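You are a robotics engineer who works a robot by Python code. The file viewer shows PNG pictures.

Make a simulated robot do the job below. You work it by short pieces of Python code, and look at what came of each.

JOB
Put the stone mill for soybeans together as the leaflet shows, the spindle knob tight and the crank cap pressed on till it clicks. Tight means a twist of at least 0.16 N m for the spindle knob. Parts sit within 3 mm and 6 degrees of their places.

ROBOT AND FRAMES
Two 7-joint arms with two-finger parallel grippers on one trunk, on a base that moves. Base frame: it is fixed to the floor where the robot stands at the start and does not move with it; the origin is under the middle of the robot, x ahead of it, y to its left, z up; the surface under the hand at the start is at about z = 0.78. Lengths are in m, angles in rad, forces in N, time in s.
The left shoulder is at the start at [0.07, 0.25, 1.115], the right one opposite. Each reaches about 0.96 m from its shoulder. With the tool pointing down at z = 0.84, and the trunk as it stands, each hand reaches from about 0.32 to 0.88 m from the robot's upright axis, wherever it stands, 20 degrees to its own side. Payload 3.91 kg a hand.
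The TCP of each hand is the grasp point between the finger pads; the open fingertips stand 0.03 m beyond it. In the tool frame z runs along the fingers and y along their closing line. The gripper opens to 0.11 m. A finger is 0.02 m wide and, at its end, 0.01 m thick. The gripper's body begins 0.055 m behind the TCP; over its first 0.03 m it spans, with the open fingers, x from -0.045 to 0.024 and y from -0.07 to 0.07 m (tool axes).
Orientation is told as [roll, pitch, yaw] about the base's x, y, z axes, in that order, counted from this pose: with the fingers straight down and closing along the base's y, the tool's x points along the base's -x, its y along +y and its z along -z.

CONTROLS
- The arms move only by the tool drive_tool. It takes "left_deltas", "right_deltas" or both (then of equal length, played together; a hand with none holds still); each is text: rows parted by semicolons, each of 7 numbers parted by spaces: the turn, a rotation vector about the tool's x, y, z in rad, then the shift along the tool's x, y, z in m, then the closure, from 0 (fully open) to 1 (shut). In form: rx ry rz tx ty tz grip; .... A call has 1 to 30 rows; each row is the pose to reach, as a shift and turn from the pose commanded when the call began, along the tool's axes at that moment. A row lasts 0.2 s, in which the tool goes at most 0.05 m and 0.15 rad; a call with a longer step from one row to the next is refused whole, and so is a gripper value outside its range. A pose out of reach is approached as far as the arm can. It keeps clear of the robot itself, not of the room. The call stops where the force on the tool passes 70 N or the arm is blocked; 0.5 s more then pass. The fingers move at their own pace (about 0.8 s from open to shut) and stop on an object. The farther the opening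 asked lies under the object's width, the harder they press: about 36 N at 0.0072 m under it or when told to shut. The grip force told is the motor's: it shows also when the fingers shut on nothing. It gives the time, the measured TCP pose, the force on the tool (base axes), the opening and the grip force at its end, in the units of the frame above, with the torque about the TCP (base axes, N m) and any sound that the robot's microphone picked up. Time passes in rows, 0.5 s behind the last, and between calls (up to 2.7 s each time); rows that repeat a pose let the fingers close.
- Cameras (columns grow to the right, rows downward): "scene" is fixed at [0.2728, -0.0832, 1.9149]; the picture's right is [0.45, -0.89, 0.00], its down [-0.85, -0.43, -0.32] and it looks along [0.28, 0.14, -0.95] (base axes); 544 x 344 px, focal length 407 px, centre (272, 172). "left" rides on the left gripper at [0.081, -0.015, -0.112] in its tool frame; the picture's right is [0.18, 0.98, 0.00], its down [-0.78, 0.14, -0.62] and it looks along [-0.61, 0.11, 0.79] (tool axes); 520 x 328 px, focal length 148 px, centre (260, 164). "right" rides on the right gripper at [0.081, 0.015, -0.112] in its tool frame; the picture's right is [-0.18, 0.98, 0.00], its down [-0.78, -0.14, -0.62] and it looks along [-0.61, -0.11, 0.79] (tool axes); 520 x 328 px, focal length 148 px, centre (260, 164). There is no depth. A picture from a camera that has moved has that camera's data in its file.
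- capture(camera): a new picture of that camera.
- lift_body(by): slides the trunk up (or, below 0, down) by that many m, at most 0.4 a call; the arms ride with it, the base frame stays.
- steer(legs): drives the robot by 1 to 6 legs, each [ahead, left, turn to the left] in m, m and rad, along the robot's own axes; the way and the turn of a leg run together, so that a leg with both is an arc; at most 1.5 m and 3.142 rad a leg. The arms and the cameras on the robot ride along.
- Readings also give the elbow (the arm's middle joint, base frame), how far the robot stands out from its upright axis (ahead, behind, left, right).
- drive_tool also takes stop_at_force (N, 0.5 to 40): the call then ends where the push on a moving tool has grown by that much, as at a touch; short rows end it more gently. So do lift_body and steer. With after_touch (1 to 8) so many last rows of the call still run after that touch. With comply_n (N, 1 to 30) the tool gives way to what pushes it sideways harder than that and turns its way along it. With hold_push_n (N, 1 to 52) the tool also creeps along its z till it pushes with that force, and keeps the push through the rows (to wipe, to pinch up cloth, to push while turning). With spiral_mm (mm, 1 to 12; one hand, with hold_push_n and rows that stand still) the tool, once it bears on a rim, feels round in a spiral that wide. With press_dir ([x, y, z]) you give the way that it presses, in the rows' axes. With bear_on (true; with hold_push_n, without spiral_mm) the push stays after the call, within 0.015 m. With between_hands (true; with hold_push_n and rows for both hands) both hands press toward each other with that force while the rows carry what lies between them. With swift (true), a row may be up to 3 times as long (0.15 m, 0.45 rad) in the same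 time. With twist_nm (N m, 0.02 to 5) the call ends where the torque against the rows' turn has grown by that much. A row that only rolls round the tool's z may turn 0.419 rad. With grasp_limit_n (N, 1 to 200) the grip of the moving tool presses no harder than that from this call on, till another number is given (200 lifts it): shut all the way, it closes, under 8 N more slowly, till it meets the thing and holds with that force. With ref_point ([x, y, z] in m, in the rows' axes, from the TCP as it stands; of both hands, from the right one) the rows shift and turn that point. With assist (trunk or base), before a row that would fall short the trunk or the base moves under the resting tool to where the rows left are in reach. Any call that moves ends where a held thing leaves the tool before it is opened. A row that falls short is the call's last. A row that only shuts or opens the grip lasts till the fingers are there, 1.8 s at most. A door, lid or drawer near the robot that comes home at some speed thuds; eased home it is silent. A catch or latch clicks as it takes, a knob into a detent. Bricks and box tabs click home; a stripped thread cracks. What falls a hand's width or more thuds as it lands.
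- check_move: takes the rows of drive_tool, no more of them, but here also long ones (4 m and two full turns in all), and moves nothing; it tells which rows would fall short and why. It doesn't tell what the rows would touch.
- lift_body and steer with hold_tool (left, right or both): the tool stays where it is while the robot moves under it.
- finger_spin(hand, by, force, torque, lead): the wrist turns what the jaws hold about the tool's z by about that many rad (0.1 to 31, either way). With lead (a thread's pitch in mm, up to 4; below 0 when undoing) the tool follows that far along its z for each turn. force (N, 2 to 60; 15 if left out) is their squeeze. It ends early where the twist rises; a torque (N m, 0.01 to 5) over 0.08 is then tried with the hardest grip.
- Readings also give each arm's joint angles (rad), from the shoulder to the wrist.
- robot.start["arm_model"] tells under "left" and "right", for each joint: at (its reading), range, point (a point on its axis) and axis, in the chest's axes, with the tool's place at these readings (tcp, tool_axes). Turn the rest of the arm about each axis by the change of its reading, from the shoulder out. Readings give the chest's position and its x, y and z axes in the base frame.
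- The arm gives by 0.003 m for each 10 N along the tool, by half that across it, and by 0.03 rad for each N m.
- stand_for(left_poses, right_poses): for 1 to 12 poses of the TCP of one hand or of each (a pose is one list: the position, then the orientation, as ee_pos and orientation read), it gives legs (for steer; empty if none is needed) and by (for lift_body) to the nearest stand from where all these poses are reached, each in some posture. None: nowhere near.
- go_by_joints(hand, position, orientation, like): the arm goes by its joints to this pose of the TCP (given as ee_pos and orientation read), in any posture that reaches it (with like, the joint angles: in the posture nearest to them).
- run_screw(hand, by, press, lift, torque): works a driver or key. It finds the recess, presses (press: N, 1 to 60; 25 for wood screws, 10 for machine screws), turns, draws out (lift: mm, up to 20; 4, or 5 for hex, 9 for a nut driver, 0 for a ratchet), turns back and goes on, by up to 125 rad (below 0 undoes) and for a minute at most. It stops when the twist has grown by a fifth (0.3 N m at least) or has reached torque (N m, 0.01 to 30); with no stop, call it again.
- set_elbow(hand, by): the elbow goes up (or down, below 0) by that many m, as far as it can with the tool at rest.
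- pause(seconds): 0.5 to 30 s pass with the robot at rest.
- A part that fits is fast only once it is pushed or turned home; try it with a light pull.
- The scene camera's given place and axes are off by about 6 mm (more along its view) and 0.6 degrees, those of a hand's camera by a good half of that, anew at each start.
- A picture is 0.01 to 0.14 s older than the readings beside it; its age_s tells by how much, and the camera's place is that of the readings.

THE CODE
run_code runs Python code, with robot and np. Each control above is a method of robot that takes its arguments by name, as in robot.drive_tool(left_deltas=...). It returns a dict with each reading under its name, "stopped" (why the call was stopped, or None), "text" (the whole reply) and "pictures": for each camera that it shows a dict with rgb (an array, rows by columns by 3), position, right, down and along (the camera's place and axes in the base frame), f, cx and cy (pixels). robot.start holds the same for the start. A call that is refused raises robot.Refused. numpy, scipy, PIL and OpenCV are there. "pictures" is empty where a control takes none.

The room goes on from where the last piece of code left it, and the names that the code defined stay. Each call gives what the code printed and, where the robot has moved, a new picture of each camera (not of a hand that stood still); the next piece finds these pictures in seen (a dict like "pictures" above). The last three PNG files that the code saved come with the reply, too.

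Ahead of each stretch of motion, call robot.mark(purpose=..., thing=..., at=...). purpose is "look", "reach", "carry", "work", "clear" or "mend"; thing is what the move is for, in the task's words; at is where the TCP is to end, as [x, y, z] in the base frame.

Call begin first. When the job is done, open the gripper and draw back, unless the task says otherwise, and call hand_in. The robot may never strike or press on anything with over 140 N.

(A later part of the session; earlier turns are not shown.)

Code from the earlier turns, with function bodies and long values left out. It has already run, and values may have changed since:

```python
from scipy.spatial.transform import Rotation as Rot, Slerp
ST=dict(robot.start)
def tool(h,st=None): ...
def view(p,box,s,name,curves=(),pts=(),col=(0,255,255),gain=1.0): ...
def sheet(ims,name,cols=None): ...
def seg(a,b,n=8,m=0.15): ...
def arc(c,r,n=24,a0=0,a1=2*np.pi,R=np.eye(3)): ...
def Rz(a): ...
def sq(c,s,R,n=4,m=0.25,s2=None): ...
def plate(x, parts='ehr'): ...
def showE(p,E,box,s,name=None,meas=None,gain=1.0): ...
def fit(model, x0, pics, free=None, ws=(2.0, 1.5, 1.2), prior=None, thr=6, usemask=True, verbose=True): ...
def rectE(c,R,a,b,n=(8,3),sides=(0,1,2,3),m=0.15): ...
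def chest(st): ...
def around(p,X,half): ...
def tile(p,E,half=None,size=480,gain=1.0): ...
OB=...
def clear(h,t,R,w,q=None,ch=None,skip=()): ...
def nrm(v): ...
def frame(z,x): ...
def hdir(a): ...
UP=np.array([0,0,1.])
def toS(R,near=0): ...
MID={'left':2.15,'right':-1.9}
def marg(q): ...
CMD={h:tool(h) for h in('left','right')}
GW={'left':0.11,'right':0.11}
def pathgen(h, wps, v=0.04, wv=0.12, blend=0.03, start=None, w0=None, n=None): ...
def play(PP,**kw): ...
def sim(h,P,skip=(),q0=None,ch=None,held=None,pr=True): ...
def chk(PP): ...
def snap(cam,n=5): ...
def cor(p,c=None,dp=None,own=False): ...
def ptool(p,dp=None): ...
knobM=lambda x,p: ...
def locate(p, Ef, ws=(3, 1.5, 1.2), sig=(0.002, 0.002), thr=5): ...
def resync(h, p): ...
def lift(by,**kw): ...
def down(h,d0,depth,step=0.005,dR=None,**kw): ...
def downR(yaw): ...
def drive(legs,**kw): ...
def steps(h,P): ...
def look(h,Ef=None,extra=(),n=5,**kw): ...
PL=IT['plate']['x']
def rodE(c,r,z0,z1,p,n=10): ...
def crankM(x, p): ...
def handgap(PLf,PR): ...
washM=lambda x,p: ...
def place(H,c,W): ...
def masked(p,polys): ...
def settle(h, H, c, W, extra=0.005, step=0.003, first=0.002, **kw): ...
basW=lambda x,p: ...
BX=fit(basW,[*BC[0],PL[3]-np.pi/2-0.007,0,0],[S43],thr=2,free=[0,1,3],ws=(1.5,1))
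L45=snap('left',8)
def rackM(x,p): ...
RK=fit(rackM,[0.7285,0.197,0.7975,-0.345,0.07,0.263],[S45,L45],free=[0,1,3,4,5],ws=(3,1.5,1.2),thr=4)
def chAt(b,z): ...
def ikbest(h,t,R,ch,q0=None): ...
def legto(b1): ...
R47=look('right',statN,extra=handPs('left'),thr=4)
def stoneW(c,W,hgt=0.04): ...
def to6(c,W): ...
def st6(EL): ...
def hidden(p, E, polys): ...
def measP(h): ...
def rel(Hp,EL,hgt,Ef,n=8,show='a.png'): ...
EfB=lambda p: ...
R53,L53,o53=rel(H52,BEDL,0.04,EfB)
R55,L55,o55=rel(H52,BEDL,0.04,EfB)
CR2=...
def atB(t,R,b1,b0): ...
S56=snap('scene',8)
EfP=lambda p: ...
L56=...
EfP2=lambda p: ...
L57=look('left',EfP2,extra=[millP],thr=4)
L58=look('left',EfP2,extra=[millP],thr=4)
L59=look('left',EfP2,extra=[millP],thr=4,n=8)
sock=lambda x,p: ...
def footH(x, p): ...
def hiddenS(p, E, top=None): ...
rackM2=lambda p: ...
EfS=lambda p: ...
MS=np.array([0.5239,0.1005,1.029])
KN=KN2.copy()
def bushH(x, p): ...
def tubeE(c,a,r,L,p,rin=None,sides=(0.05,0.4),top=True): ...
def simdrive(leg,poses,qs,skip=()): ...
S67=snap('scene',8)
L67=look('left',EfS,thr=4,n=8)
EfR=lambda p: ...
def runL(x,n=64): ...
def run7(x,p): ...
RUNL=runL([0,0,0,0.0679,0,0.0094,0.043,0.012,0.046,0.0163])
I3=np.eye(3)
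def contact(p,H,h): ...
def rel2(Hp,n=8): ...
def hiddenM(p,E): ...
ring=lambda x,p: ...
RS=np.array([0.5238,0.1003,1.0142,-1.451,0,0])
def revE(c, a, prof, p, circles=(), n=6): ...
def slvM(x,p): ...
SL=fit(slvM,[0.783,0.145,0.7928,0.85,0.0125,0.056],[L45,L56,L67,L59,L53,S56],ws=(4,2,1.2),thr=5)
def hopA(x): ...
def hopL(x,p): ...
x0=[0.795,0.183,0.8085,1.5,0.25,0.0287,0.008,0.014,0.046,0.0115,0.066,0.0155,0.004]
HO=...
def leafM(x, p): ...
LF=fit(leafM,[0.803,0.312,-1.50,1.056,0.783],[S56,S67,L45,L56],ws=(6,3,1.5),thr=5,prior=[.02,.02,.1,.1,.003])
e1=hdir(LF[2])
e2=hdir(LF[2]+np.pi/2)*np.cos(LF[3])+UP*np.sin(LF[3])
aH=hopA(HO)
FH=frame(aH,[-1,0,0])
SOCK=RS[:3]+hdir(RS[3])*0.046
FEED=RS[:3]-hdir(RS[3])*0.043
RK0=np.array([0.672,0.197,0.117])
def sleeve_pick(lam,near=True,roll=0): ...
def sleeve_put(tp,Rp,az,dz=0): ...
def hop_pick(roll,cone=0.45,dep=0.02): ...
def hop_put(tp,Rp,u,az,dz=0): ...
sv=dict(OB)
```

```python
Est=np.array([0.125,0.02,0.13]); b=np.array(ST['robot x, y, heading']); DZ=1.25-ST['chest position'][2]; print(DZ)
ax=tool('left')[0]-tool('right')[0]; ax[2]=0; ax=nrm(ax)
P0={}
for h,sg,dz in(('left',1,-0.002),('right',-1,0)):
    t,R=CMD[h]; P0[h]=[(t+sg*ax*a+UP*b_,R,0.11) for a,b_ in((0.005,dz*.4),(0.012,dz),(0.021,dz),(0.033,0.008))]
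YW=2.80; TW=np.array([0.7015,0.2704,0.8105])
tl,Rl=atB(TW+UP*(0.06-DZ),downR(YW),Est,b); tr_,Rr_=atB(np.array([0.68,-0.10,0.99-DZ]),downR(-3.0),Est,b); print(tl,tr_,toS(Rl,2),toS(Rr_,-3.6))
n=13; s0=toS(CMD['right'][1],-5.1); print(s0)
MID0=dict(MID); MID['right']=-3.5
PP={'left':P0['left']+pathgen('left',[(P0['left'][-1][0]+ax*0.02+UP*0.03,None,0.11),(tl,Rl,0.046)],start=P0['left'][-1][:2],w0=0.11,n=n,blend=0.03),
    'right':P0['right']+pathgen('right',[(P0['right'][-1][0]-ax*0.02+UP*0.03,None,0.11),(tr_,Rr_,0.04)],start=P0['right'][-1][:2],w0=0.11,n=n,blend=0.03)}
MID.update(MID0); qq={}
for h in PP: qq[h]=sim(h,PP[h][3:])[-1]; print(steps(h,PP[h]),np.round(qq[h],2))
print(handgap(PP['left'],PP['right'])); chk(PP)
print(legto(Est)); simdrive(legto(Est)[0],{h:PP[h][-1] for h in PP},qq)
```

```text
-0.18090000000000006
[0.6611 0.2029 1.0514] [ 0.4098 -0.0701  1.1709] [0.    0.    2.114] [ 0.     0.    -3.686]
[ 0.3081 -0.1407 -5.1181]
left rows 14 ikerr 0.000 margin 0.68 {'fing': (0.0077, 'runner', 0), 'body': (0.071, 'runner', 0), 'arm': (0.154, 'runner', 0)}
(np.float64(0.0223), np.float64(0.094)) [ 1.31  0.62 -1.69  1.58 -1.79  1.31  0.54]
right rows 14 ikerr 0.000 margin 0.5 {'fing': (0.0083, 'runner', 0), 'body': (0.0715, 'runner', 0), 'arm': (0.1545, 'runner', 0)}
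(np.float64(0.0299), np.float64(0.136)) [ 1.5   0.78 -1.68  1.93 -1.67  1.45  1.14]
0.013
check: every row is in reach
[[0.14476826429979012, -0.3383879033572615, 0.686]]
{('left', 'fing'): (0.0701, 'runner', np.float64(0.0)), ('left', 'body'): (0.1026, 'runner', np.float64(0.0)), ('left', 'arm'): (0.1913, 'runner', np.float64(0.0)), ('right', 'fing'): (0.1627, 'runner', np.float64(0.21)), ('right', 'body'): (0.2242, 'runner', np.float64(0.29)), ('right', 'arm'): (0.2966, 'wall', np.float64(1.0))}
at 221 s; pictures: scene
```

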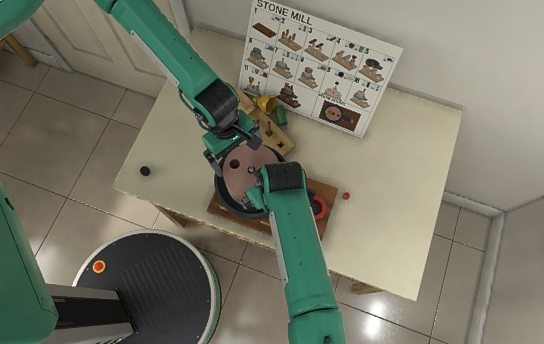

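```python
robot.mark(purpose='clear',thing='runner stone',at=[float(v) for v in tl])
r=play(PP)
S75=snap('scene',8)
EfM=lambda p:np.concatenate([basW(BX,p)[~hiddenS(p,basW(BX,p))],plate(PL)[88:][~hiddenM(p,plate(PL)[88:])],knobM(KN,p),rackM(RK,p)[~hiddenM(p,rackM(RK,p))]])
millP=np.concatenate([np.array([[0.1*np.cos(a),0.1*np.sin(a),z] for a in np.linspace(0,6.28,30) for z in(0.0,-.035)])+BX[:3],stoneW(RS[:3],I3,0.08)])
L75=look('left',EfM,thr=4,n=8); R75=look('right',EfM,thr=4,n=8)
RS2=fit(st6(RUNL),RS,[S75,L75,R75],thr=4)
sheet([tile(p,np.concatenate([st6(RUNL)(RS2,p),basW(BX,p)]),size=560,gain=1.2) for p in(S75,L75,R75)],'a.png')
```

```text
t 225.3 stopped: None
  left [0.6591 0.206  1.0499] [ 0.006 -0.002  2.115] dev mm [-2.   3.1 -1.5] mrad [-1.  6.  1.] F [0.6, 0.6, 0.4] T [-0.02, 0.03, -0.04] w 0.0459 0.0 q [1.463, 0.602, -1.904, 1.609, -1.681, 1.178, 0.576]
  right [ 0.4073 -0.0665  1.1672] [-0.006  0.003  2.593] dev mm [-2.5  3.6 -3.7] mrad [ 4. -6. -4.] F [0.2, 0.4, 0.1] T [0.01, 0.01, 0.04] w 0.0402 0.1 q [1.564, 0.784, -1.745, 1.955, -1.648, 1.4, 1.168]
  | left joints allow a turn about the tool's z of: [3.491, -2.443]
  | right joints allow a turn about the tool's z of: [1.745, -4.014]
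dp [ 1.3 -0.2  0.2 -2.8 -3.  -3.4] n 125 med 0.19
left vis-cmd [-1.2  1.5 -0.1] [-4.1  3.8 -3.5]
dp [ 0.6  0.8  1.9 -0.5  1.2 -4. ] n 161 med 0.15
right vis-cmd [-2.6  4.1 -1.9] [ 3.2 -4.5 -8.1]
n [118, 111, 86] med px 0.155 x [ 0.523   0.1012  1.0149 -1.4662 -0.004   0.0005]
at 225 s; pictures: scene, right, left, a.png
```

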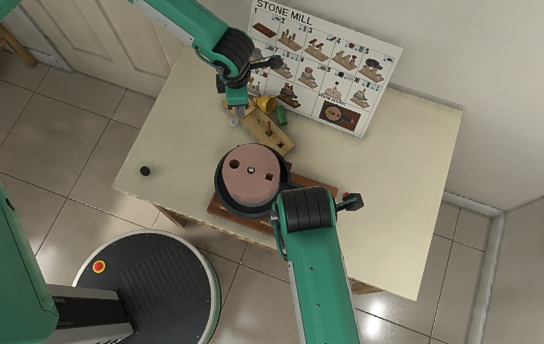

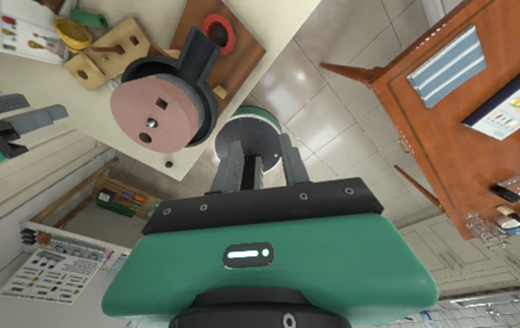

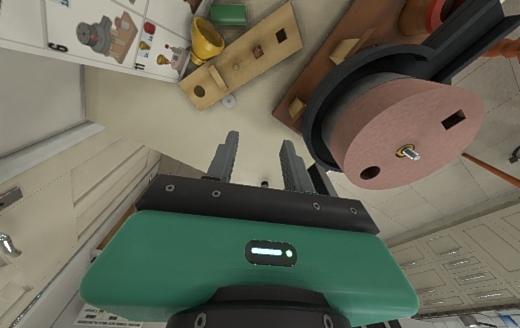

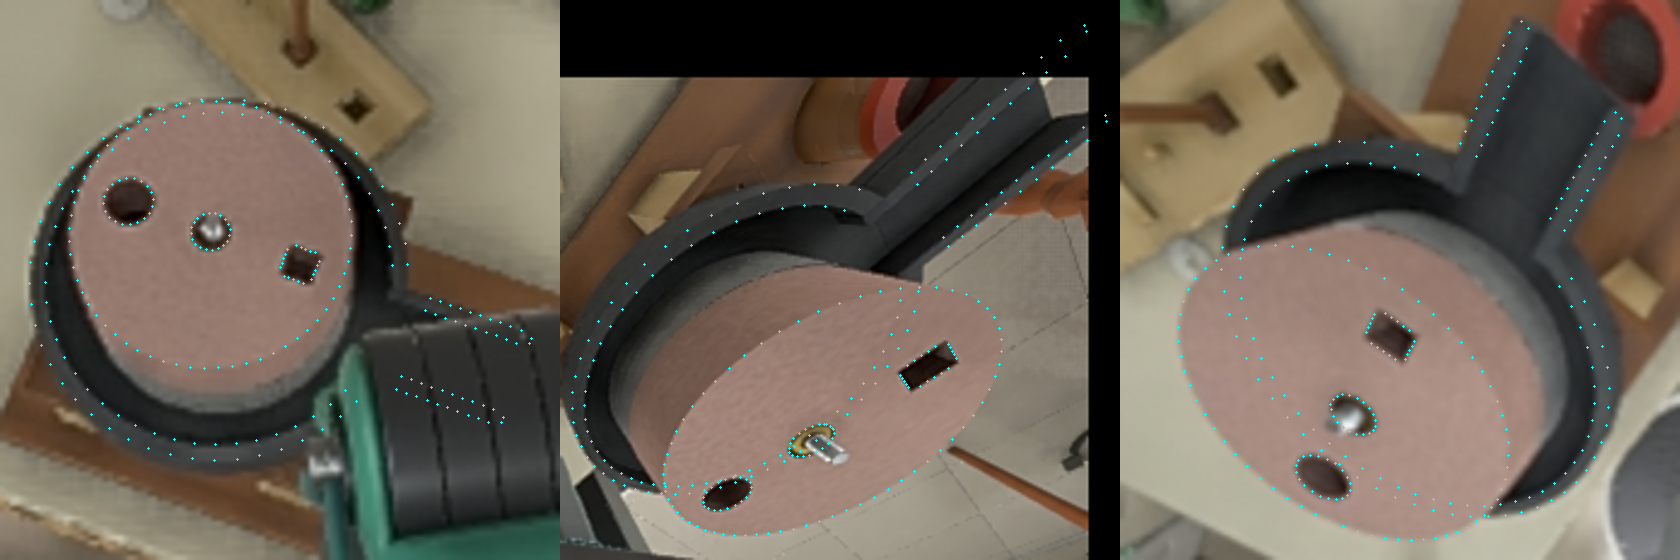

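```python
RS=np.array([0.5232,0.1010,1.0147,-1.465,0,0]); TOP=RS[2]
robot.mark(purpose='reach',thing='washer',at=[float(v) for v in TW])
r=drive(legto(Est))
for h in CMD: CMD[h]=(tool(h)[0],CMD[h][1])
ch=chest(ST); DZ=0.872-tool('left')[0][2]; print(DZ)
ok=True
for h in CMD:
    c_=clear(h,CMD[h][0]+UP*DZ,CMD[h][1],GW[h],ST[h+'_joint angles'],(ch[0]+UP*DZ,ch[1])); print(h,c_); ok&=min(v[0] for v in c_.values())>0.015
if ok: r=lift(DZ)
```

```text
t 227.8 stopped: None
  left [0.6985 0.2729 1.052 ] [0.007 0.    2.797] dev mm [-3.   4.7  0.6] mrad [-7.  2.  4.] F [-0.4, -0.2, 0.1] T [-0.04, 0.01, 0.0] w 0.0459 0.0 q [1.463, 0.604, -1.904, 1.611, -1.681, 1.178, 0.578]
  right [ 0.6726 -0.0963  1.169 ] [-0.004  0.004 -3.007] dev mm [-4.8  5.8 -1.9] mrad [ 5. -3.  0.] F [0.3, 0.4, 0.2] T [0.0, 0.03, 0.0] w 0.0402 0.1 q [1.564, 0.784, -1.745, 1.957, -1.648, 1.4, 1.168]
base [0.1233 0.0218 0.123 ]
-0.18000000000000005
left {'fing': (0.0404, 'rib'), 'body': (0.0596, 'railL'), 'arm': (0.1091, 'runner')}
right {'fing': (0.0909, 'spout'), 'body': (0.1112, 'runner'), 'arm': (0.1812, 'runner')}
t 230.7 stopped: None
  left [0.6986 0.2697 0.8723] [ 0.005 -0.002  2.796] dev mm [ 0.1 -3.2  0.3] mrad [-4.  4.  3.] F [0.4, 0.0, 0.7] T [0.0, -0.03, 0.01] w 0.0459 0.0 q [1.457, 0.602, -1.901, 1.606, -1.682, 1.178, 0.574]
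  right [ 0.6735 -0.0992  0.9878] [-0.006  0.002 -3.007] dev mm [ 0.9 -2.9 -1.2] mrad [ 6. -1.  0.] F [-0.6, -0.7, -0.4] T [0.02, 0.05, 0.01] w 0.0402 0.1 q [1.562, 0.782, -1.749, 1.953, -1.649, 1.396, 1.166]
[0.1284, 0.0234, 1.2511]
at 231 s; pictures: scene, right, left
```

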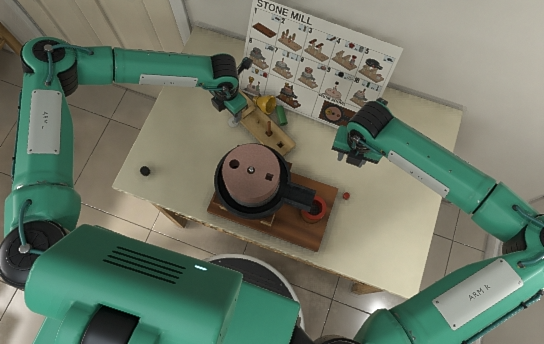

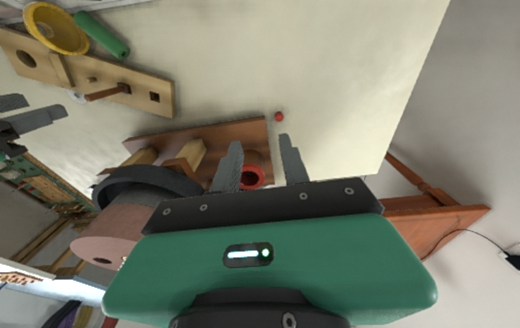

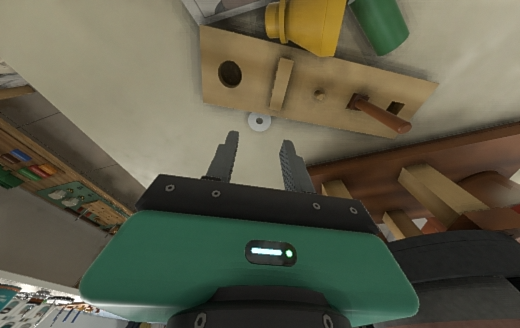

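```python
S76=snap('scene',8)
def rackM(x,p): return rectE([x[0],x[1],x[2]],Rz(x[3]),x[4],x[5],n=(5,16),m=.08)
RK=fit(rackM,[*RK[:2],0.80,*RK[3:]],[L45,L56,L57,L59,L75,R47,R75,S76],ws=(2.5,1.5,1.2),thr=4)
EfW=lambda p:np.concatenate([rackM(RK,p),plate(PL)[88:][~hiddenM(p,plate(PL)[88:])],hopL(HO,p),slvM(SL,p)])
L76=look('left',EfW,thr=4,n=8); R76=look('right',EfW,thr=4,n=8)
WS2=fit(washM,[0.7015,0.2704,0.783,0.016,0.0046],[L76,L45,L56,L75,R47,L57,L59,S76],thr=3,ws=(2,1.2))
WS3=fit(washM,WS2,[L76],free=[0,1],thr=3)
CR3=fit(crankM,CR2,[L76,R76,L57,L58,L75,L55,S76],free=[0,1,2,3,4,6,7,8],ws=(2.5,1.5,1.2),thr=4)
showE(L76,np.concatenate([EfW(L76),washM(WS3,L76),crankM(CR3,L76)]),(180,0,460,180),5.5,'a.png')
sheet([tile(p,crankM(CR3,p),size=400,gain=1.3) for p in (L76,R76,L57,L58)],'b.png')
```

```text
n [34, 36, 28, 31, 40, 16, 34, 37] med px 0.252 x [ 0.7293  0.197   0.7974 -0.3482  0.0701  0.2605]
dp [ 1.6  0.6 -0.2  0.9  1.2 -3. ] n 118 med 0.29
left vis-cmd [ 2.3 -3.9 -0.3] [-3.7  4.6 -0.3]
dp [ 1.5  0.3  0.6  1.2  1.6 -4.1] n 155 med 0.22
right vis-cmd [ 2.2 -3.3 -0.3] [ 6.9  0.3 -4.7]
n [29, 30, 28, 30, 30, 28, 29, 29] med px 0.209 x [0.7011 0.2695 0.7816 0.0158 0.0046]
n [29] med px 0.139 x [0.7014 0.2695 0.7816 0.0158 0.0046]
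n [37, 37, 33, 13, 41, 35, 39] med px 0.335 x [ 0.7131  0.1509  0.8722  0.0048  0.8025  0.0155 -0.5312  0.002  -0.0034]
at 231 s; pictures: a.png, b.png
```

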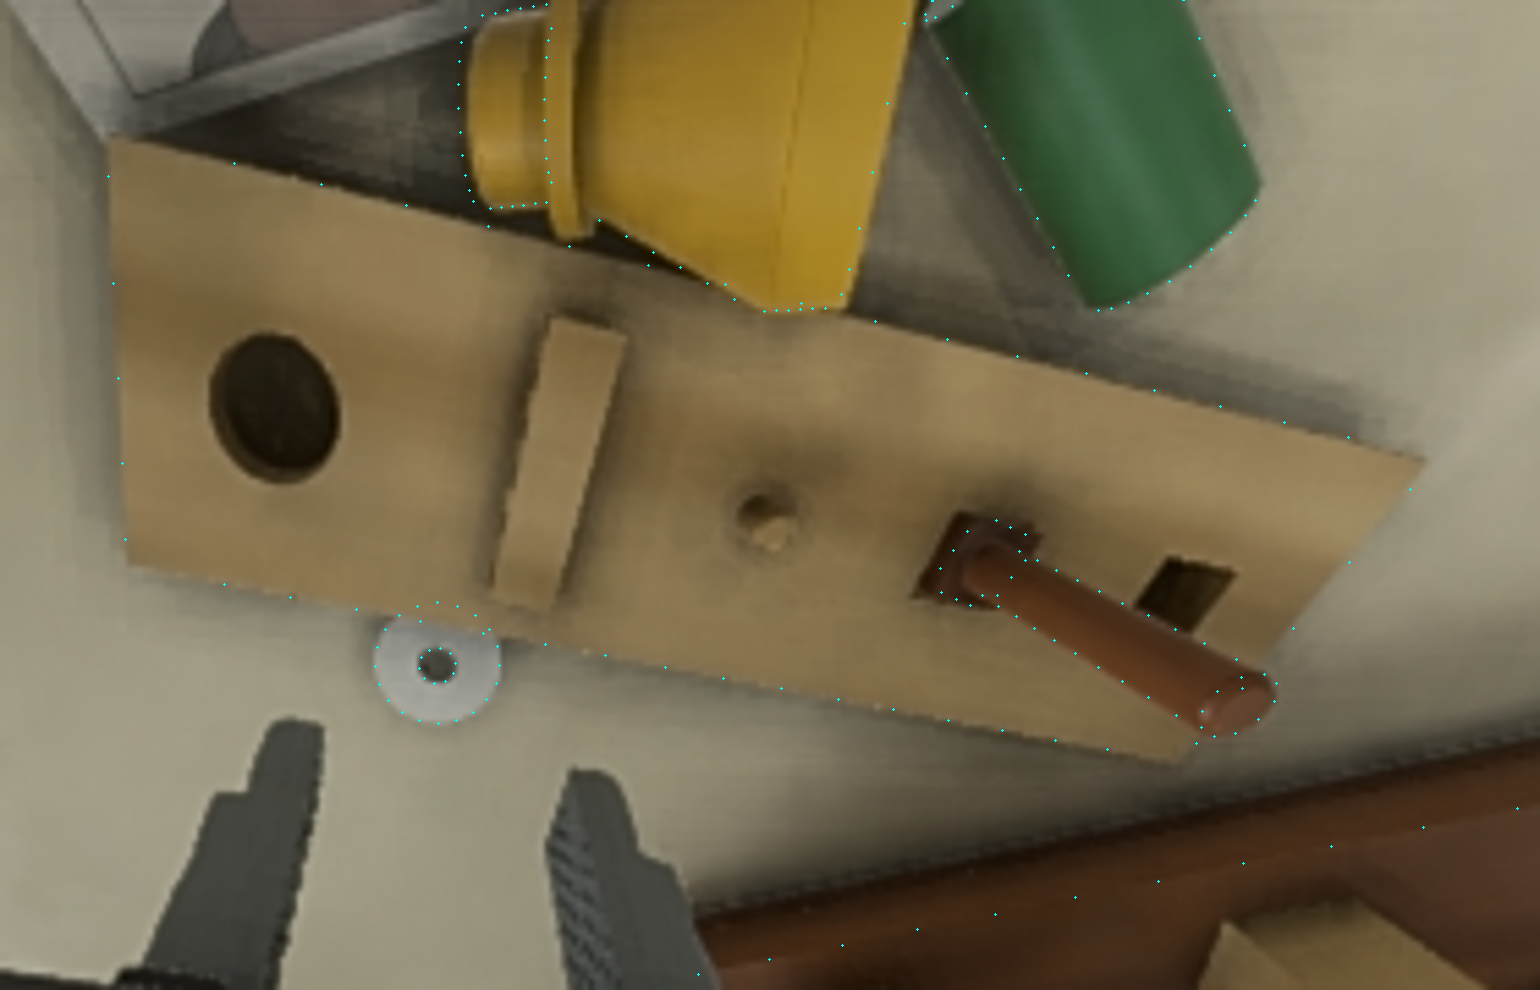

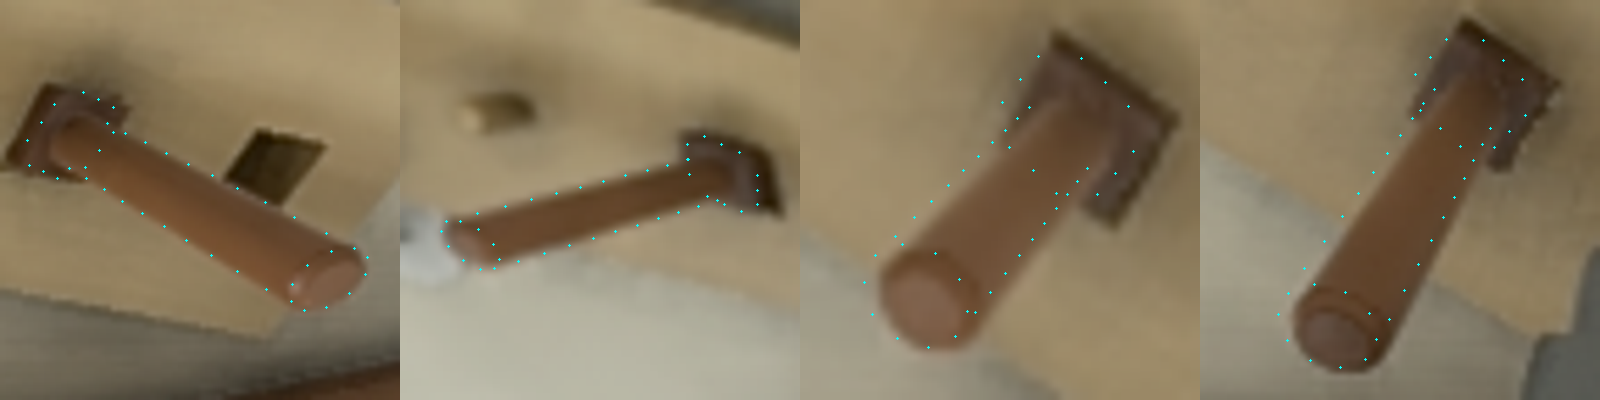

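```python
OB['rack']=('b',np.array([RK[0],RK[1],0.789]),Rz(RK[3]),np.array([0.07,0.26,0.018]))
resync('left',L76); YW=RK[3]+np.pi; Rw_=downR(YW); TW=np.array([0.7012,0.2696,0.81])
P=pathgen('left',[(TW+UP*0.035,Rw_,0.043),(TW+UP*0.007,Rw_,0.041)],n=5,blend=0.01); sim('left',P,skip=('washer',))
r=play({'left':P})
L77=look('left',lambda p:np.concatenate([EfW(p),washM(WS3,p)[6:]]),thr=4,n=8)
x=fit(washM,WS3,[L77],free=[0,1],thr=3); t,R=ptool(L77); print('washer in tool',np.round(R.T@(x[:3]-t)*1e3,1))
showE(L77,np.concatenate([EfW(L77),washM(x,L77)]),(200,80,320,180),9,'a.png')
```

```text
resync [ 2.3 -3.9 -0.3] [-3.7  4.6 -0.3]
left rows 5 ikerr 0.000 margin 0.73 {'fing': (0.0062, 'rack', 3), 'body': (0.0484, 'crank', 3), 'arm': (0.0887, 'railL', 4)}
t 231.9 stopped: None
  left [0.6989 0.2705 0.8148] [0.001 0.001 2.796] dev mm [-2.3  0.9 -2.2] mrad [-1. -1.  3.] F [0.2, -0.4, 0.2] T [0.01, 0.0, -0.01] w 0.0418 0.0 q [1.372, 0.567, -1.922, 1.527, -1.742, 1.107, 0.564]
  | left joints allow a turn about the tool's z of: [3.491, -2.443]
dp [ 2.2  0.6  0.1 -0.4 -3.  -1.3] n 107 med 0.21
left vis-cmd [-0.2  0.3 -1.1] [-1.4 -3.   1.2]
n [26] med px 0.192 x [0.7013 0.2694 0.7816 0.0158 0.0046]
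washer in tool [ 0.3  0.3 34.3]
at 232 s; pictures: scene, left, a.png
```

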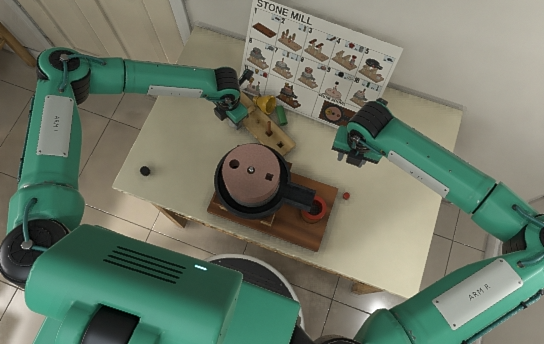

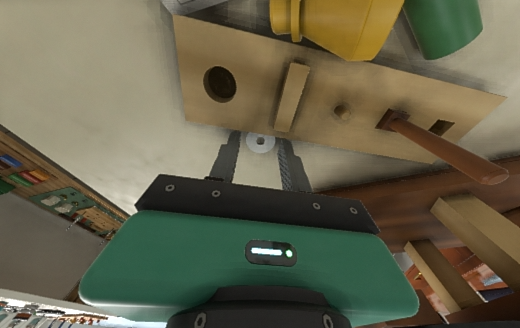

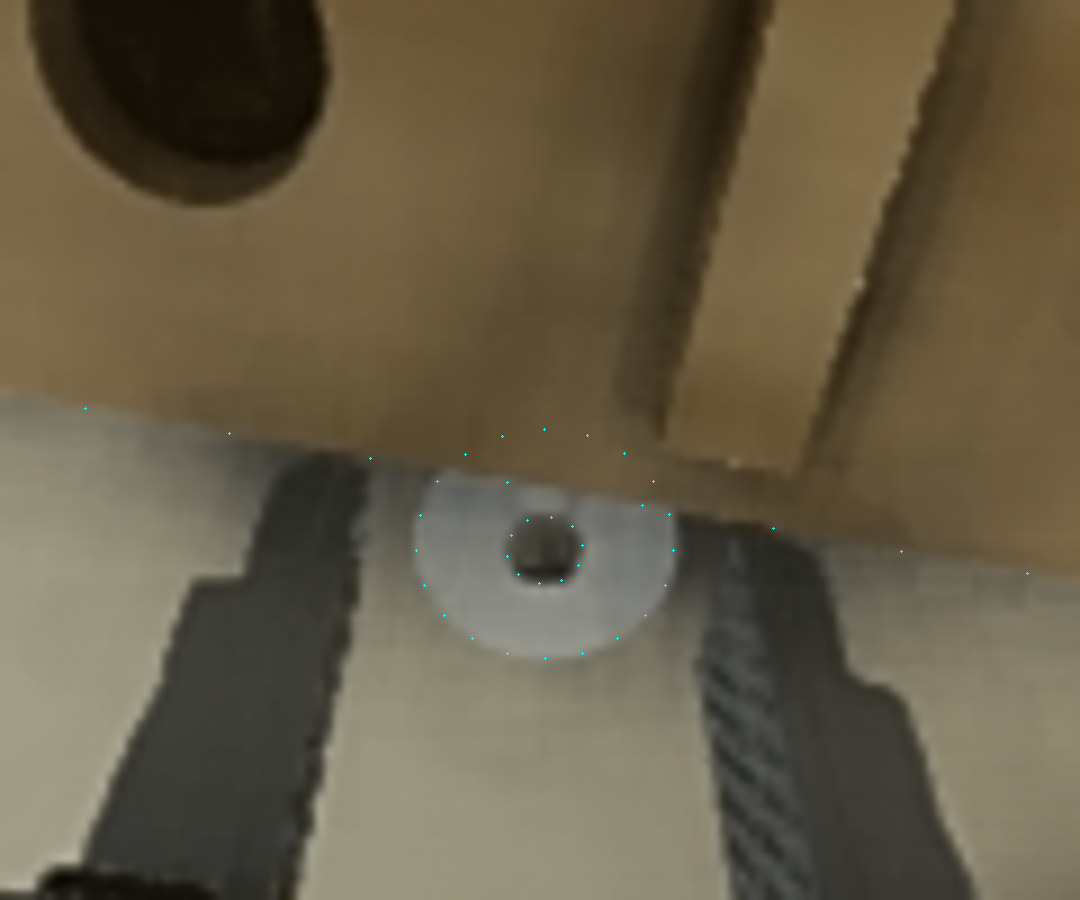

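```python
resync('left',L77)
r=down('left',np.zeros(3),0.010,step=0.002,stop_at_force=4)
L78=look('left',lambda p:np.concatenate([EfW(p),washM(WS3,p)[6:]]),thr=4,n=6); print(ptool(L78)[0])
```

```text
resync [-0.2  0.3 -1.1] [-1.4 -3.   1.2]
t 233.6 stopped: stopped in row 5 (left hand): the force on the tool changed by as much as was asked; the commanded pose now lies on the row's line, as far along as the tool got
  left [0.6976 0.2719 0.811 ] [0.001 0.001 2.796] dev mm [-3.4  2.   5.1] mrad [0. 2. 1.] F [0.1, 0.5, -0.5] T [0.0, -0.04, 0.0] w 0.0418 0.1 q [1.363, 0.564, -1.923, 1.52, -1.747, 1.101, 0.562]
  | left joints allow a turn about the tool's z of: [3.491, -2.443]
  | stopped in row 5 (left hand): the force on the tool changed by as much as was asked; the commanded pose now lies on the row's line, as far along as the tool got
went [-3.4  2.  -4.9]
dp [ 2.3  0.9 -0.  -1.3 -2.4 -1.2] n 102 med 0.23
left vis-cmd [ 3.1 -1.2 -0.7] [-1.1 -3.2 -1.6]
[0.7007 0.2707 0.8103]
at 234 s; pictures: scene, left
```

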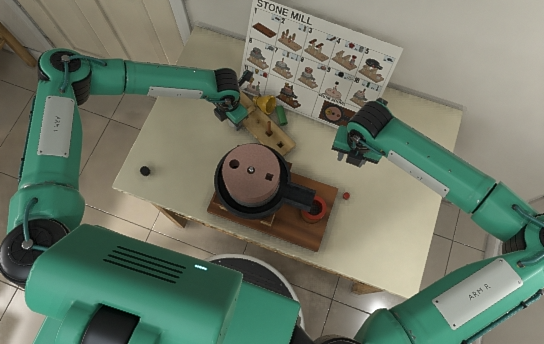

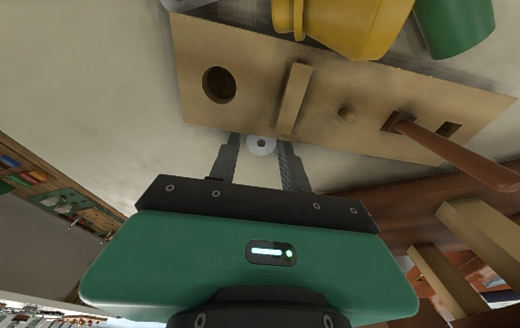

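```python
resync('left',L78); t,R=CMD['left']; t1=t-UP*0.0007+[0.0,-0.0006,0]
r=play({'left':[(t1,R,GW['left']),(t1,R,0.0),(t1,R,0.0)]},grasp_limit_n=8)
L79=snap('left',6); view(cor(L79),(220,110,300,180),10,'a.png',gain=1.3)
```

```text
resync [ 3.1 -1.2 -0.7] [-1.1 -3.2 -1.6]
t 235.1 stopped: None
  left [0.6985 0.2715 0.8099] [ 0.001 -0.001  2.794] dev mm [-2.2  1.4  0.3] mrad [ 2.  5. -0.] F [0.4, -0.5, 3.1] T [-0.01, -0.02, 0.0] w 0.0294 7.6 q [1.361, 0.562, -1.922, 1.517, -1.745, 1.103, 0.56]
  | left joints allow a turn about the tool's z of: [3.491, -2.443]
at 235 s; pictures: scene, left, a.png
```

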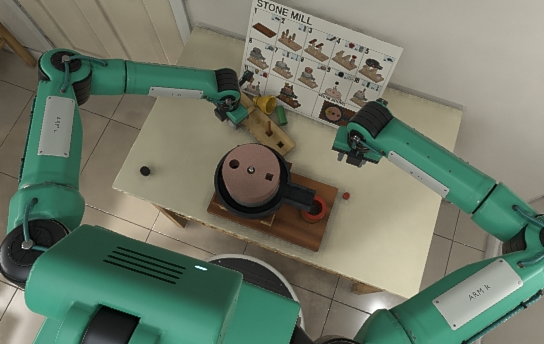

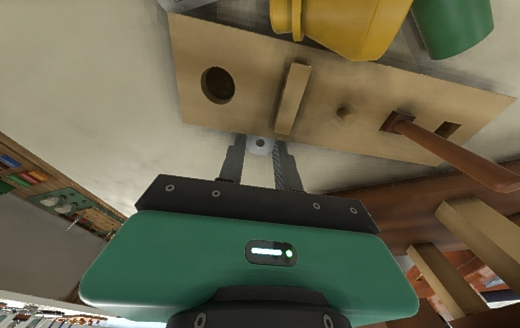

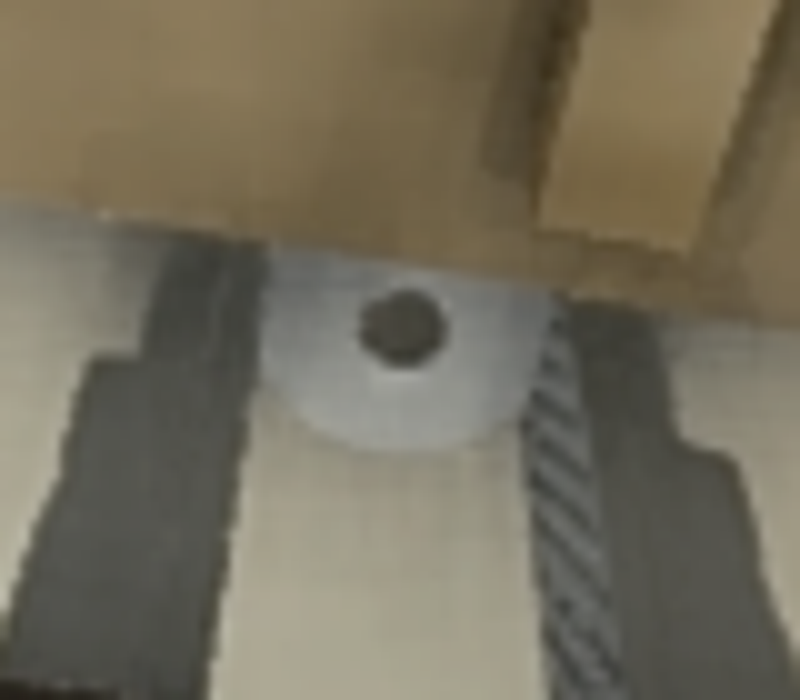

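```python
t,R=CMD['left']; away=-hdir(RK[3])
robot.mark(purpose='carry',thing='washer',at=[0.5235,0.1007,1.047])
r=play({'left':[(t+UP*z+away*a,R,0.0) for z,a in((0.003,0.002),(0.009,0.004),(0.02,0.005),(0.035,0.005))]})
L80=look('left',EfW,thr=4,n=8)
def washH(x,p):
    t,R=ptool(p); F=Rot.from_rotvec([x[3],x[4],0]).as_matrix()
    return np.concatenate([arc(x[:3],x[5],10,-.85,.85,F),arc(x[:3],x[5],10,np.pi-.85,np.pi+.85,F),arc(x[:3],x[6],14,R=F)])@R.T+t
xw=fit(washH,[0.0005,0,0.028,0,0,0.0158,0.0046],[L80],free=[0,1,4],usemask=False,thr=3)
showE(L80,washH(xw,L80),(230,115,295,175),13,'a.png',gain=1.3)
```

```text
t 236.5 stopped: None
  left [0.6957 0.2716 0.842 ] [ 0.    -0.001  2.799] dev mm [-0.3 -0.2 -2.6] mrad [3. 5. 5.] F [0.6, 0.2, -0.7] T [-0.02, 0.0, 0.0] w 0.0294 7.6 q [1.408, 0.597, -1.904, 1.585, -1.728, 1.15, 0.578]
  | left joints allow a turn about the tool's z of: [3.491, -2.443]
dp [ 0.5  1.2  1.3 -0.3 -1.8 -2.8] n 89 med 0.2
left vis-cmd [ 0.3 -0.6 -0.6] [ 2.8  2.6 -0. ]
n [33] med px 0.153 x [ 0.0017 -0.0004  0.028   0.     -0.0119  0.0158  0.0046]
at 236 s; pictures: scene, left, a.png
```

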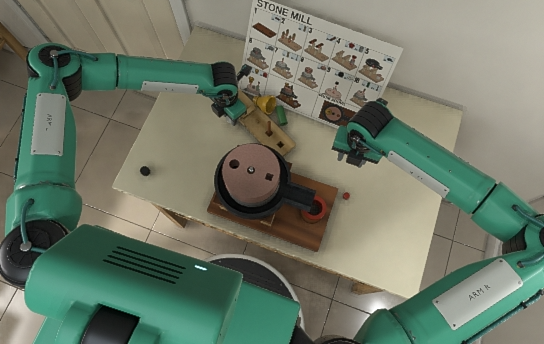

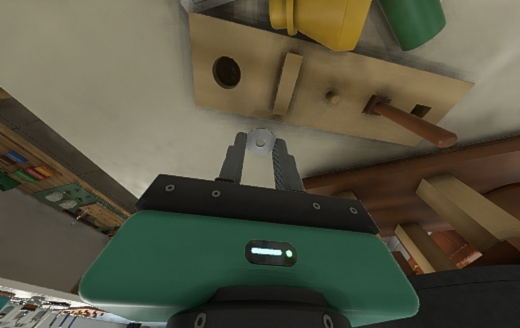

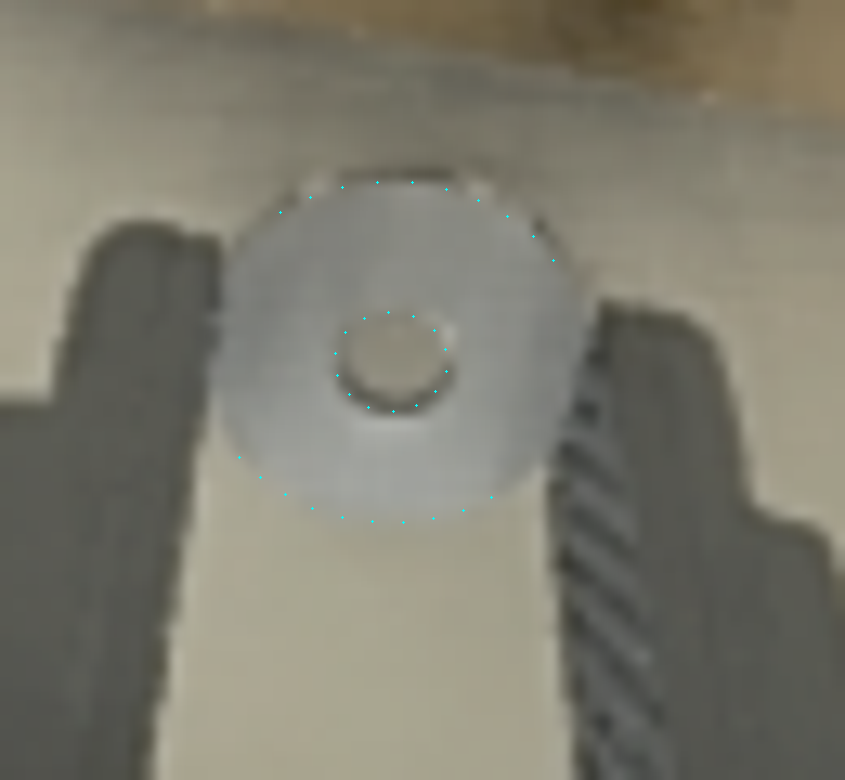

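```python
OB.pop('washer',None); resync('left',L80); t,R=CMD['left']
HWA=(np.array([0.0018,-0.0002,0.030]),np.diag([1,-1,-1.])); Ww=downR(2.9)@HWA[1]
MS=np.array([0.5236,0.1007,1.030]); tg,Rg=place(HWA,MS+UP*0.007,Ww)
P=pathgen('left',[(np.array([0.675,0.25,1.04]),None,0.0),(tg+[0.02,0.02,0.025],Rg,0.0),(tg,Rg,0.0)],n=15,blend=0.06)
sim('left',P); print(steps('left',P))
r=play({'left':P})
RUNTOP=np.concatenate([arc([0,0,0],0.0679,64),arc([-0.043,0,0],0.012,20),sq([0.046,0,0],0.0163,I3,5,.2)])
EfT=lambda p:np.concatenate([st6(RUNTOP)(RS,p),basW(BX,p)[~hiddenS(p,basW(BX,p))]])
L81=look('left',EfT,thr=4,n=8); t,R=ptool(L81); print('washer-MS',np.round((t+R@HWA[0]-MS)*1e3,1))
xw2=fit(washH,xw,[L81],free=[0,1,4],usemask=False,thr=3)
showE(L81,np.concatenate([washH(xw,L81),arc(MS,0.004,10),arc([*MS[:2],1.0155],0.0085,20)]),(230,105,295,170),13,'a.png',gain=1.2)
```

```text
resync [ 0.3 -0.6 -0.6] [ 2.8  2.6 -0. ]
left rows 15 ikerr 0.000 margin 0.36 {'fing': (0.006, 'mspin', 14), 'body': (0.0542, 'railL', 1), 'arm': (0.1042, 'runner', 0)}
(np.float64(0.0308), np.float64(0.017))
t 239.8 stopped: None
  left [0.5199 0.1011 1.067 ] [0.002 0.003 2.901] dev mm [-1.9  0.2  0. ] mrad [-3. -2.  1.] F [0.2, -0.4, -0.2] T [-0.02, -0.01, 0.01] w 0.0294 7.8 q [1.758, 0.417, -1.724, 2.175, -1.48, 1.41, 1.375]
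  | left joints allow a turn about the tool's z of: [4.363, -1.571]
dp [ 1.1  1.9  0.3  1.8 -0.3 -4. ] n 136 med 0.17
left vis-cmd [0.1 0.2 1. ] [-0.4 -3.2 -3. ]
washer-MS [0.2 0.2 8. ]
n [33] med px 0.167 x [ 0.0018 -0.0001  0.028   0.     -0.0521  0.0158  0.0046]
at 240 s; pictures: scene, left, a.png
```

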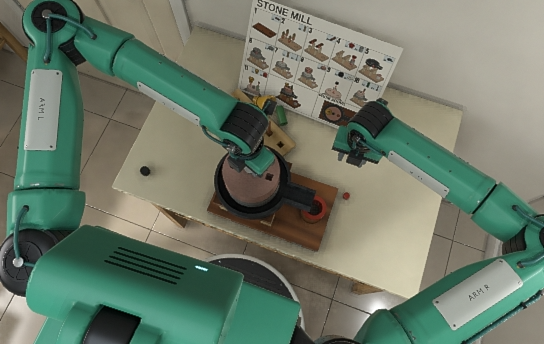

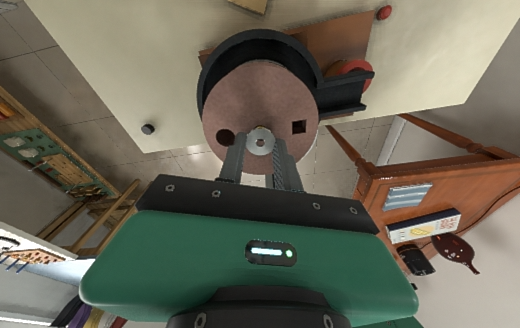

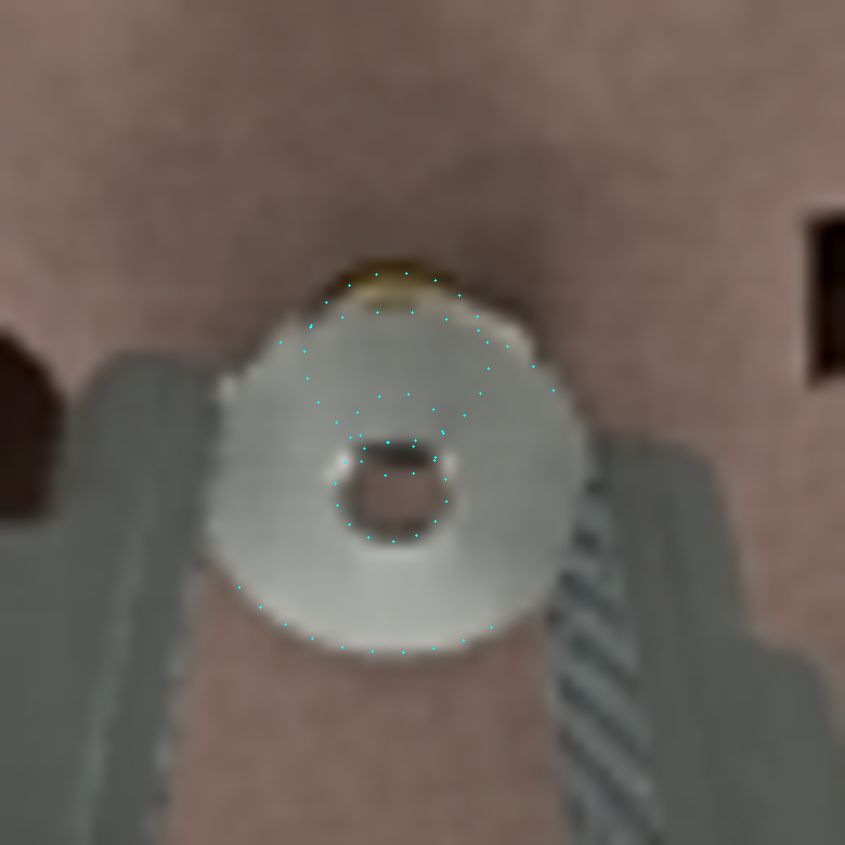

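```python
spT=lambda x,p:np.concatenate([rodE(x[:2],x[3],1.018,x[2]-0.001,p,n=6),arc(x[:3],x[3],12)])
ims=[]
for p in (L75,R75,L67):
    if p is not L67: masked(p,[]); locate(p,EfT,thr=4)
xs=fit(spT,[*MS,0.004],[L75,R75,S76],thr=4,ws=(1.5,1.0))
xbz=fit(lambda x,p:arc(x[:3],x[3],20),[*MS[:2],1.0155,0.0085],[L75,R75],thr=4,ws=(1.2,1.0))
sheet([showE(p,np.concatenate([spT(xs,p),arc(xbz[:3],xbz[3],20)]),around(p,[*MS[:2],1.022],16),16,gain=1.2) for p in (L75,R75,S76)],'a.png')
```

```text
dp [ 1.3 -1.  -0.7  0.2  1.  -4.6] n 185 med 0.12
dp [ 0.9  0.7  1.2  2.   1.6 -4.2] n 191 med 0.12
n [24, 22, 22] med px 0.212 x [0.5226 0.0998 1.0294 0.0039]
n [18, 20] med px 0.302 x [0.5233 0.1    1.0152 0.0087]
at 240 s; pictures: a.png
```

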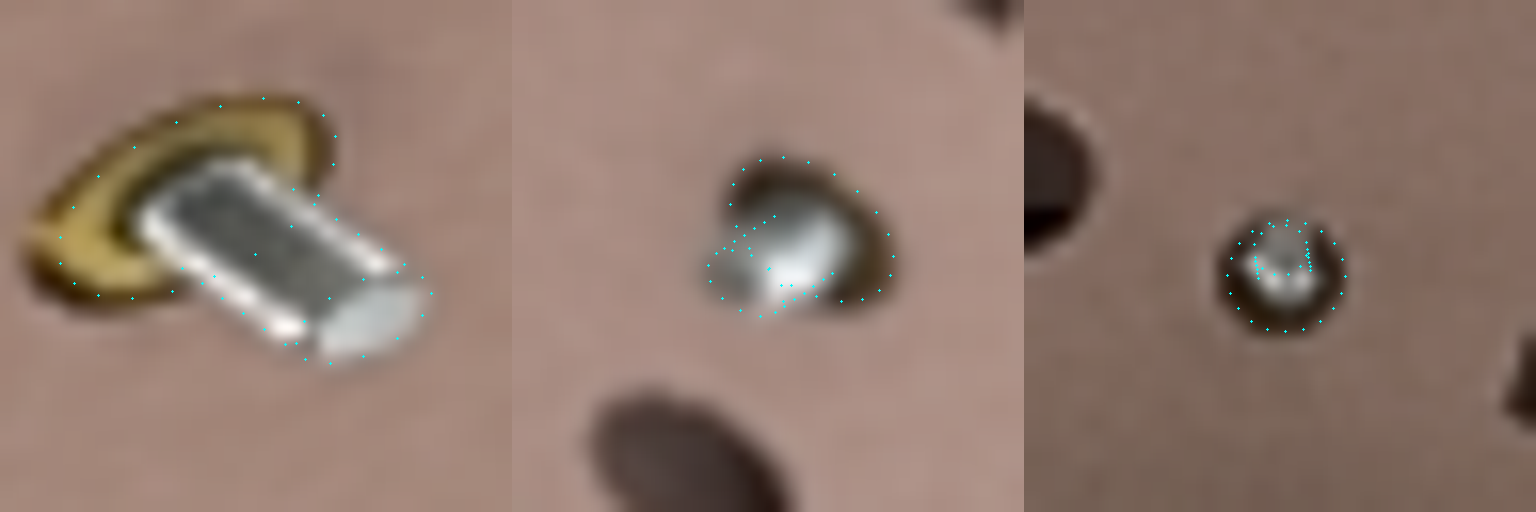

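```python
MS=np.array([0.5230,0.1003,1.0296]); resync('left',L81)
tg,Rg=place(HWA,MS+UP*0.0025,Ww); t,R=CMD['left']
r=play({'left':[(tg+UP*0.003,Rg,0.0),(tg,Rg,0.0)]})
L82=look('left',EfT,thr=4,n=12); t,R=ptool(L82); print('washer-MS',np.round((t+R@HWA[0]-MS)*1e3,1))
sheet([showE(L82,np.concatenate([washH(xw2,L82),arc(MS,0.004,12)]),(245,127,277,159),22,gain=1.2),view(cor(L82),(245,127,277,159),22,None,gain=1.2)],'a.png')
```

```text
resync [0.1 0.2 1. ] [-0.4 -3.2 -3. ]
t 240.4 stopped: None
  left [0.5188 0.1013 1.0618] [ 0.003 -0.001  2.904] dev mm [-2.4  0.8 -0.3] mrad [-3.  2.  4.] F [1.0, -0.2, 0.4] T [-0.04, -0.04, -0.03] w 0.0294 7.8 q [1.745, 0.415, -1.731, 2.173, -1.491, 1.405, 1.379]
  | left joints allow a turn about the tool's z of: [4.363, -1.571]
dp [ 1.7  1.7 -0.5  0.2  0.9 -3.4] n 129 med 0.17
left vis-cmd [ 0.3  0.6 -1. ] [-1.9  3.1  1.1]
washer-MS [0.2 0.5 1.5]
at 240 s; pictures: scene, left, a.png
```

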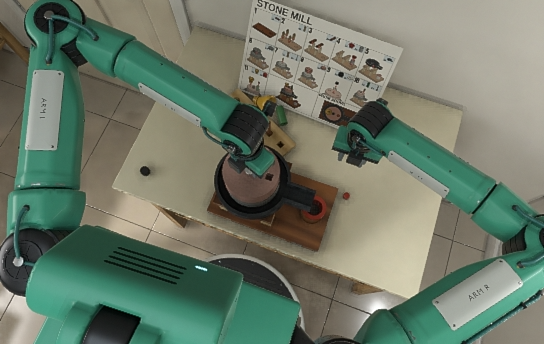

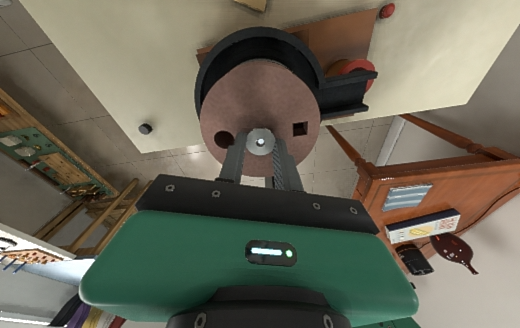

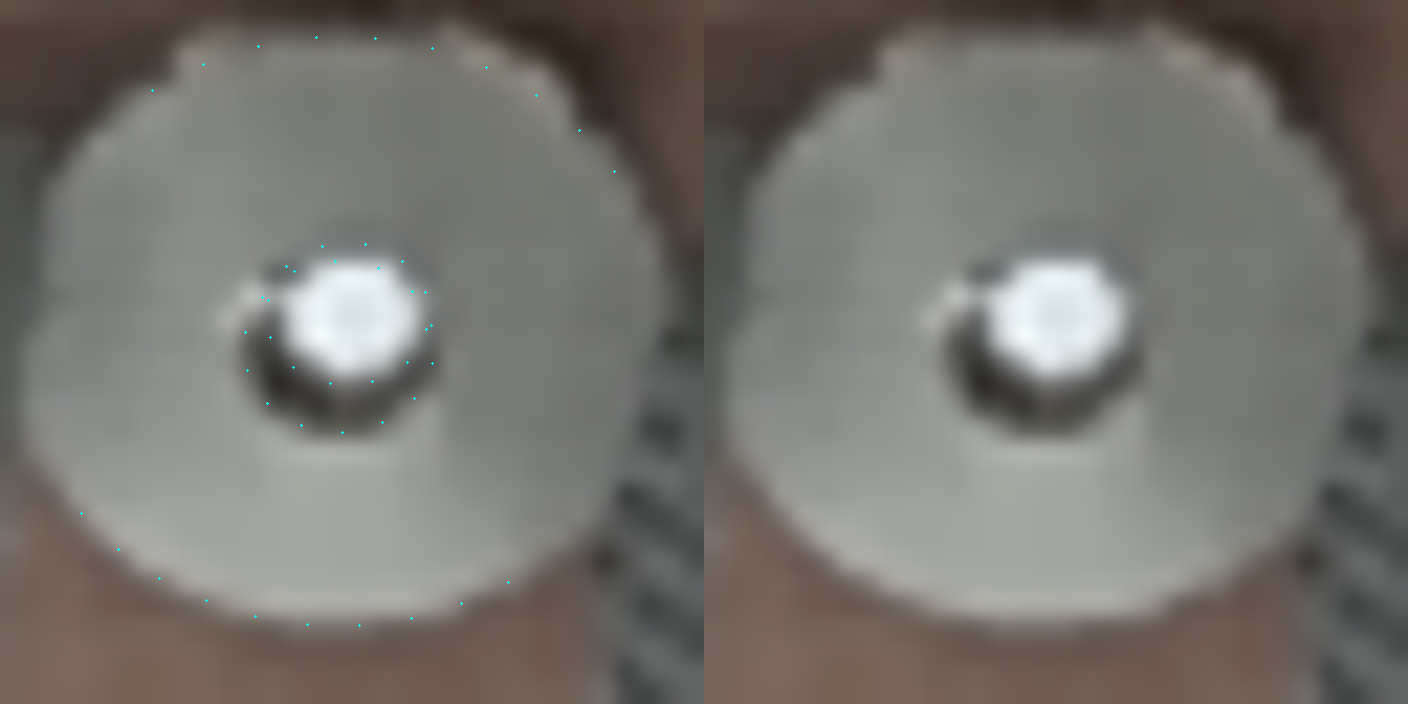

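```python
resync('left',L82)
r=settle('left',HWA,[MS[0],MS[1],1.0153],Ww,extra=0.003,step=0.0025,first=0.001,stop_at_force=3.5)
L83=look('left',EfT,thr=4,n=8); t,R=ptool(L83); print('washer',t+R@HWA[0])
sheet([showE(L83,np.concatenate([washH(xw2,L83),arc(MS,0.004,12)]),(238,120,286,168),15,gain=1.2),view(cor(L83),(238,120,286,168),15,None,gain=1.2)],'a.png')
```

```text
resync [ 0.3  0.6 -1. ] [-1.9  3.1  1.1]
t 242.9 stopped: stopped in row 9 (left hand): the force on the tool changed by as much as was asked; the commanded pose now lies on the row's line, as far along as the tool got
  left [0.5204 0.1003 1.0442] [ 0.001 -0.001  2.904] dev mm [-0.8 -0.2  1.9] mrad [-1.  1.  4.] F [0.0, -1.0, 0.3] T [0.02, 0.01, -0.03] w 0.0294 7.4 q [1.721, 0.41, -1.754, 2.171, -1.527, 1.391, 1.386]
  | left joints allow a turn about the tool's z of: [4.363, -1.571]
  | stopped in row 9 (left hand): the force on the tool changed by as much as was asked; the commanded pose now lies on the row's line, as far along as the tool got
left to go mm [-0.8 -0.2 -1.1]
dp [ 0.4  2.   0.8  0.3  0.  -3.2] n 127 med 0.15
left vis-cmd [ 1.  -0.2  1.4] [-0.2  0.9 -3.1]
washer [0.5231 0.0999 1.0156]
at 243 s; pictures: scene, left, a.png
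```

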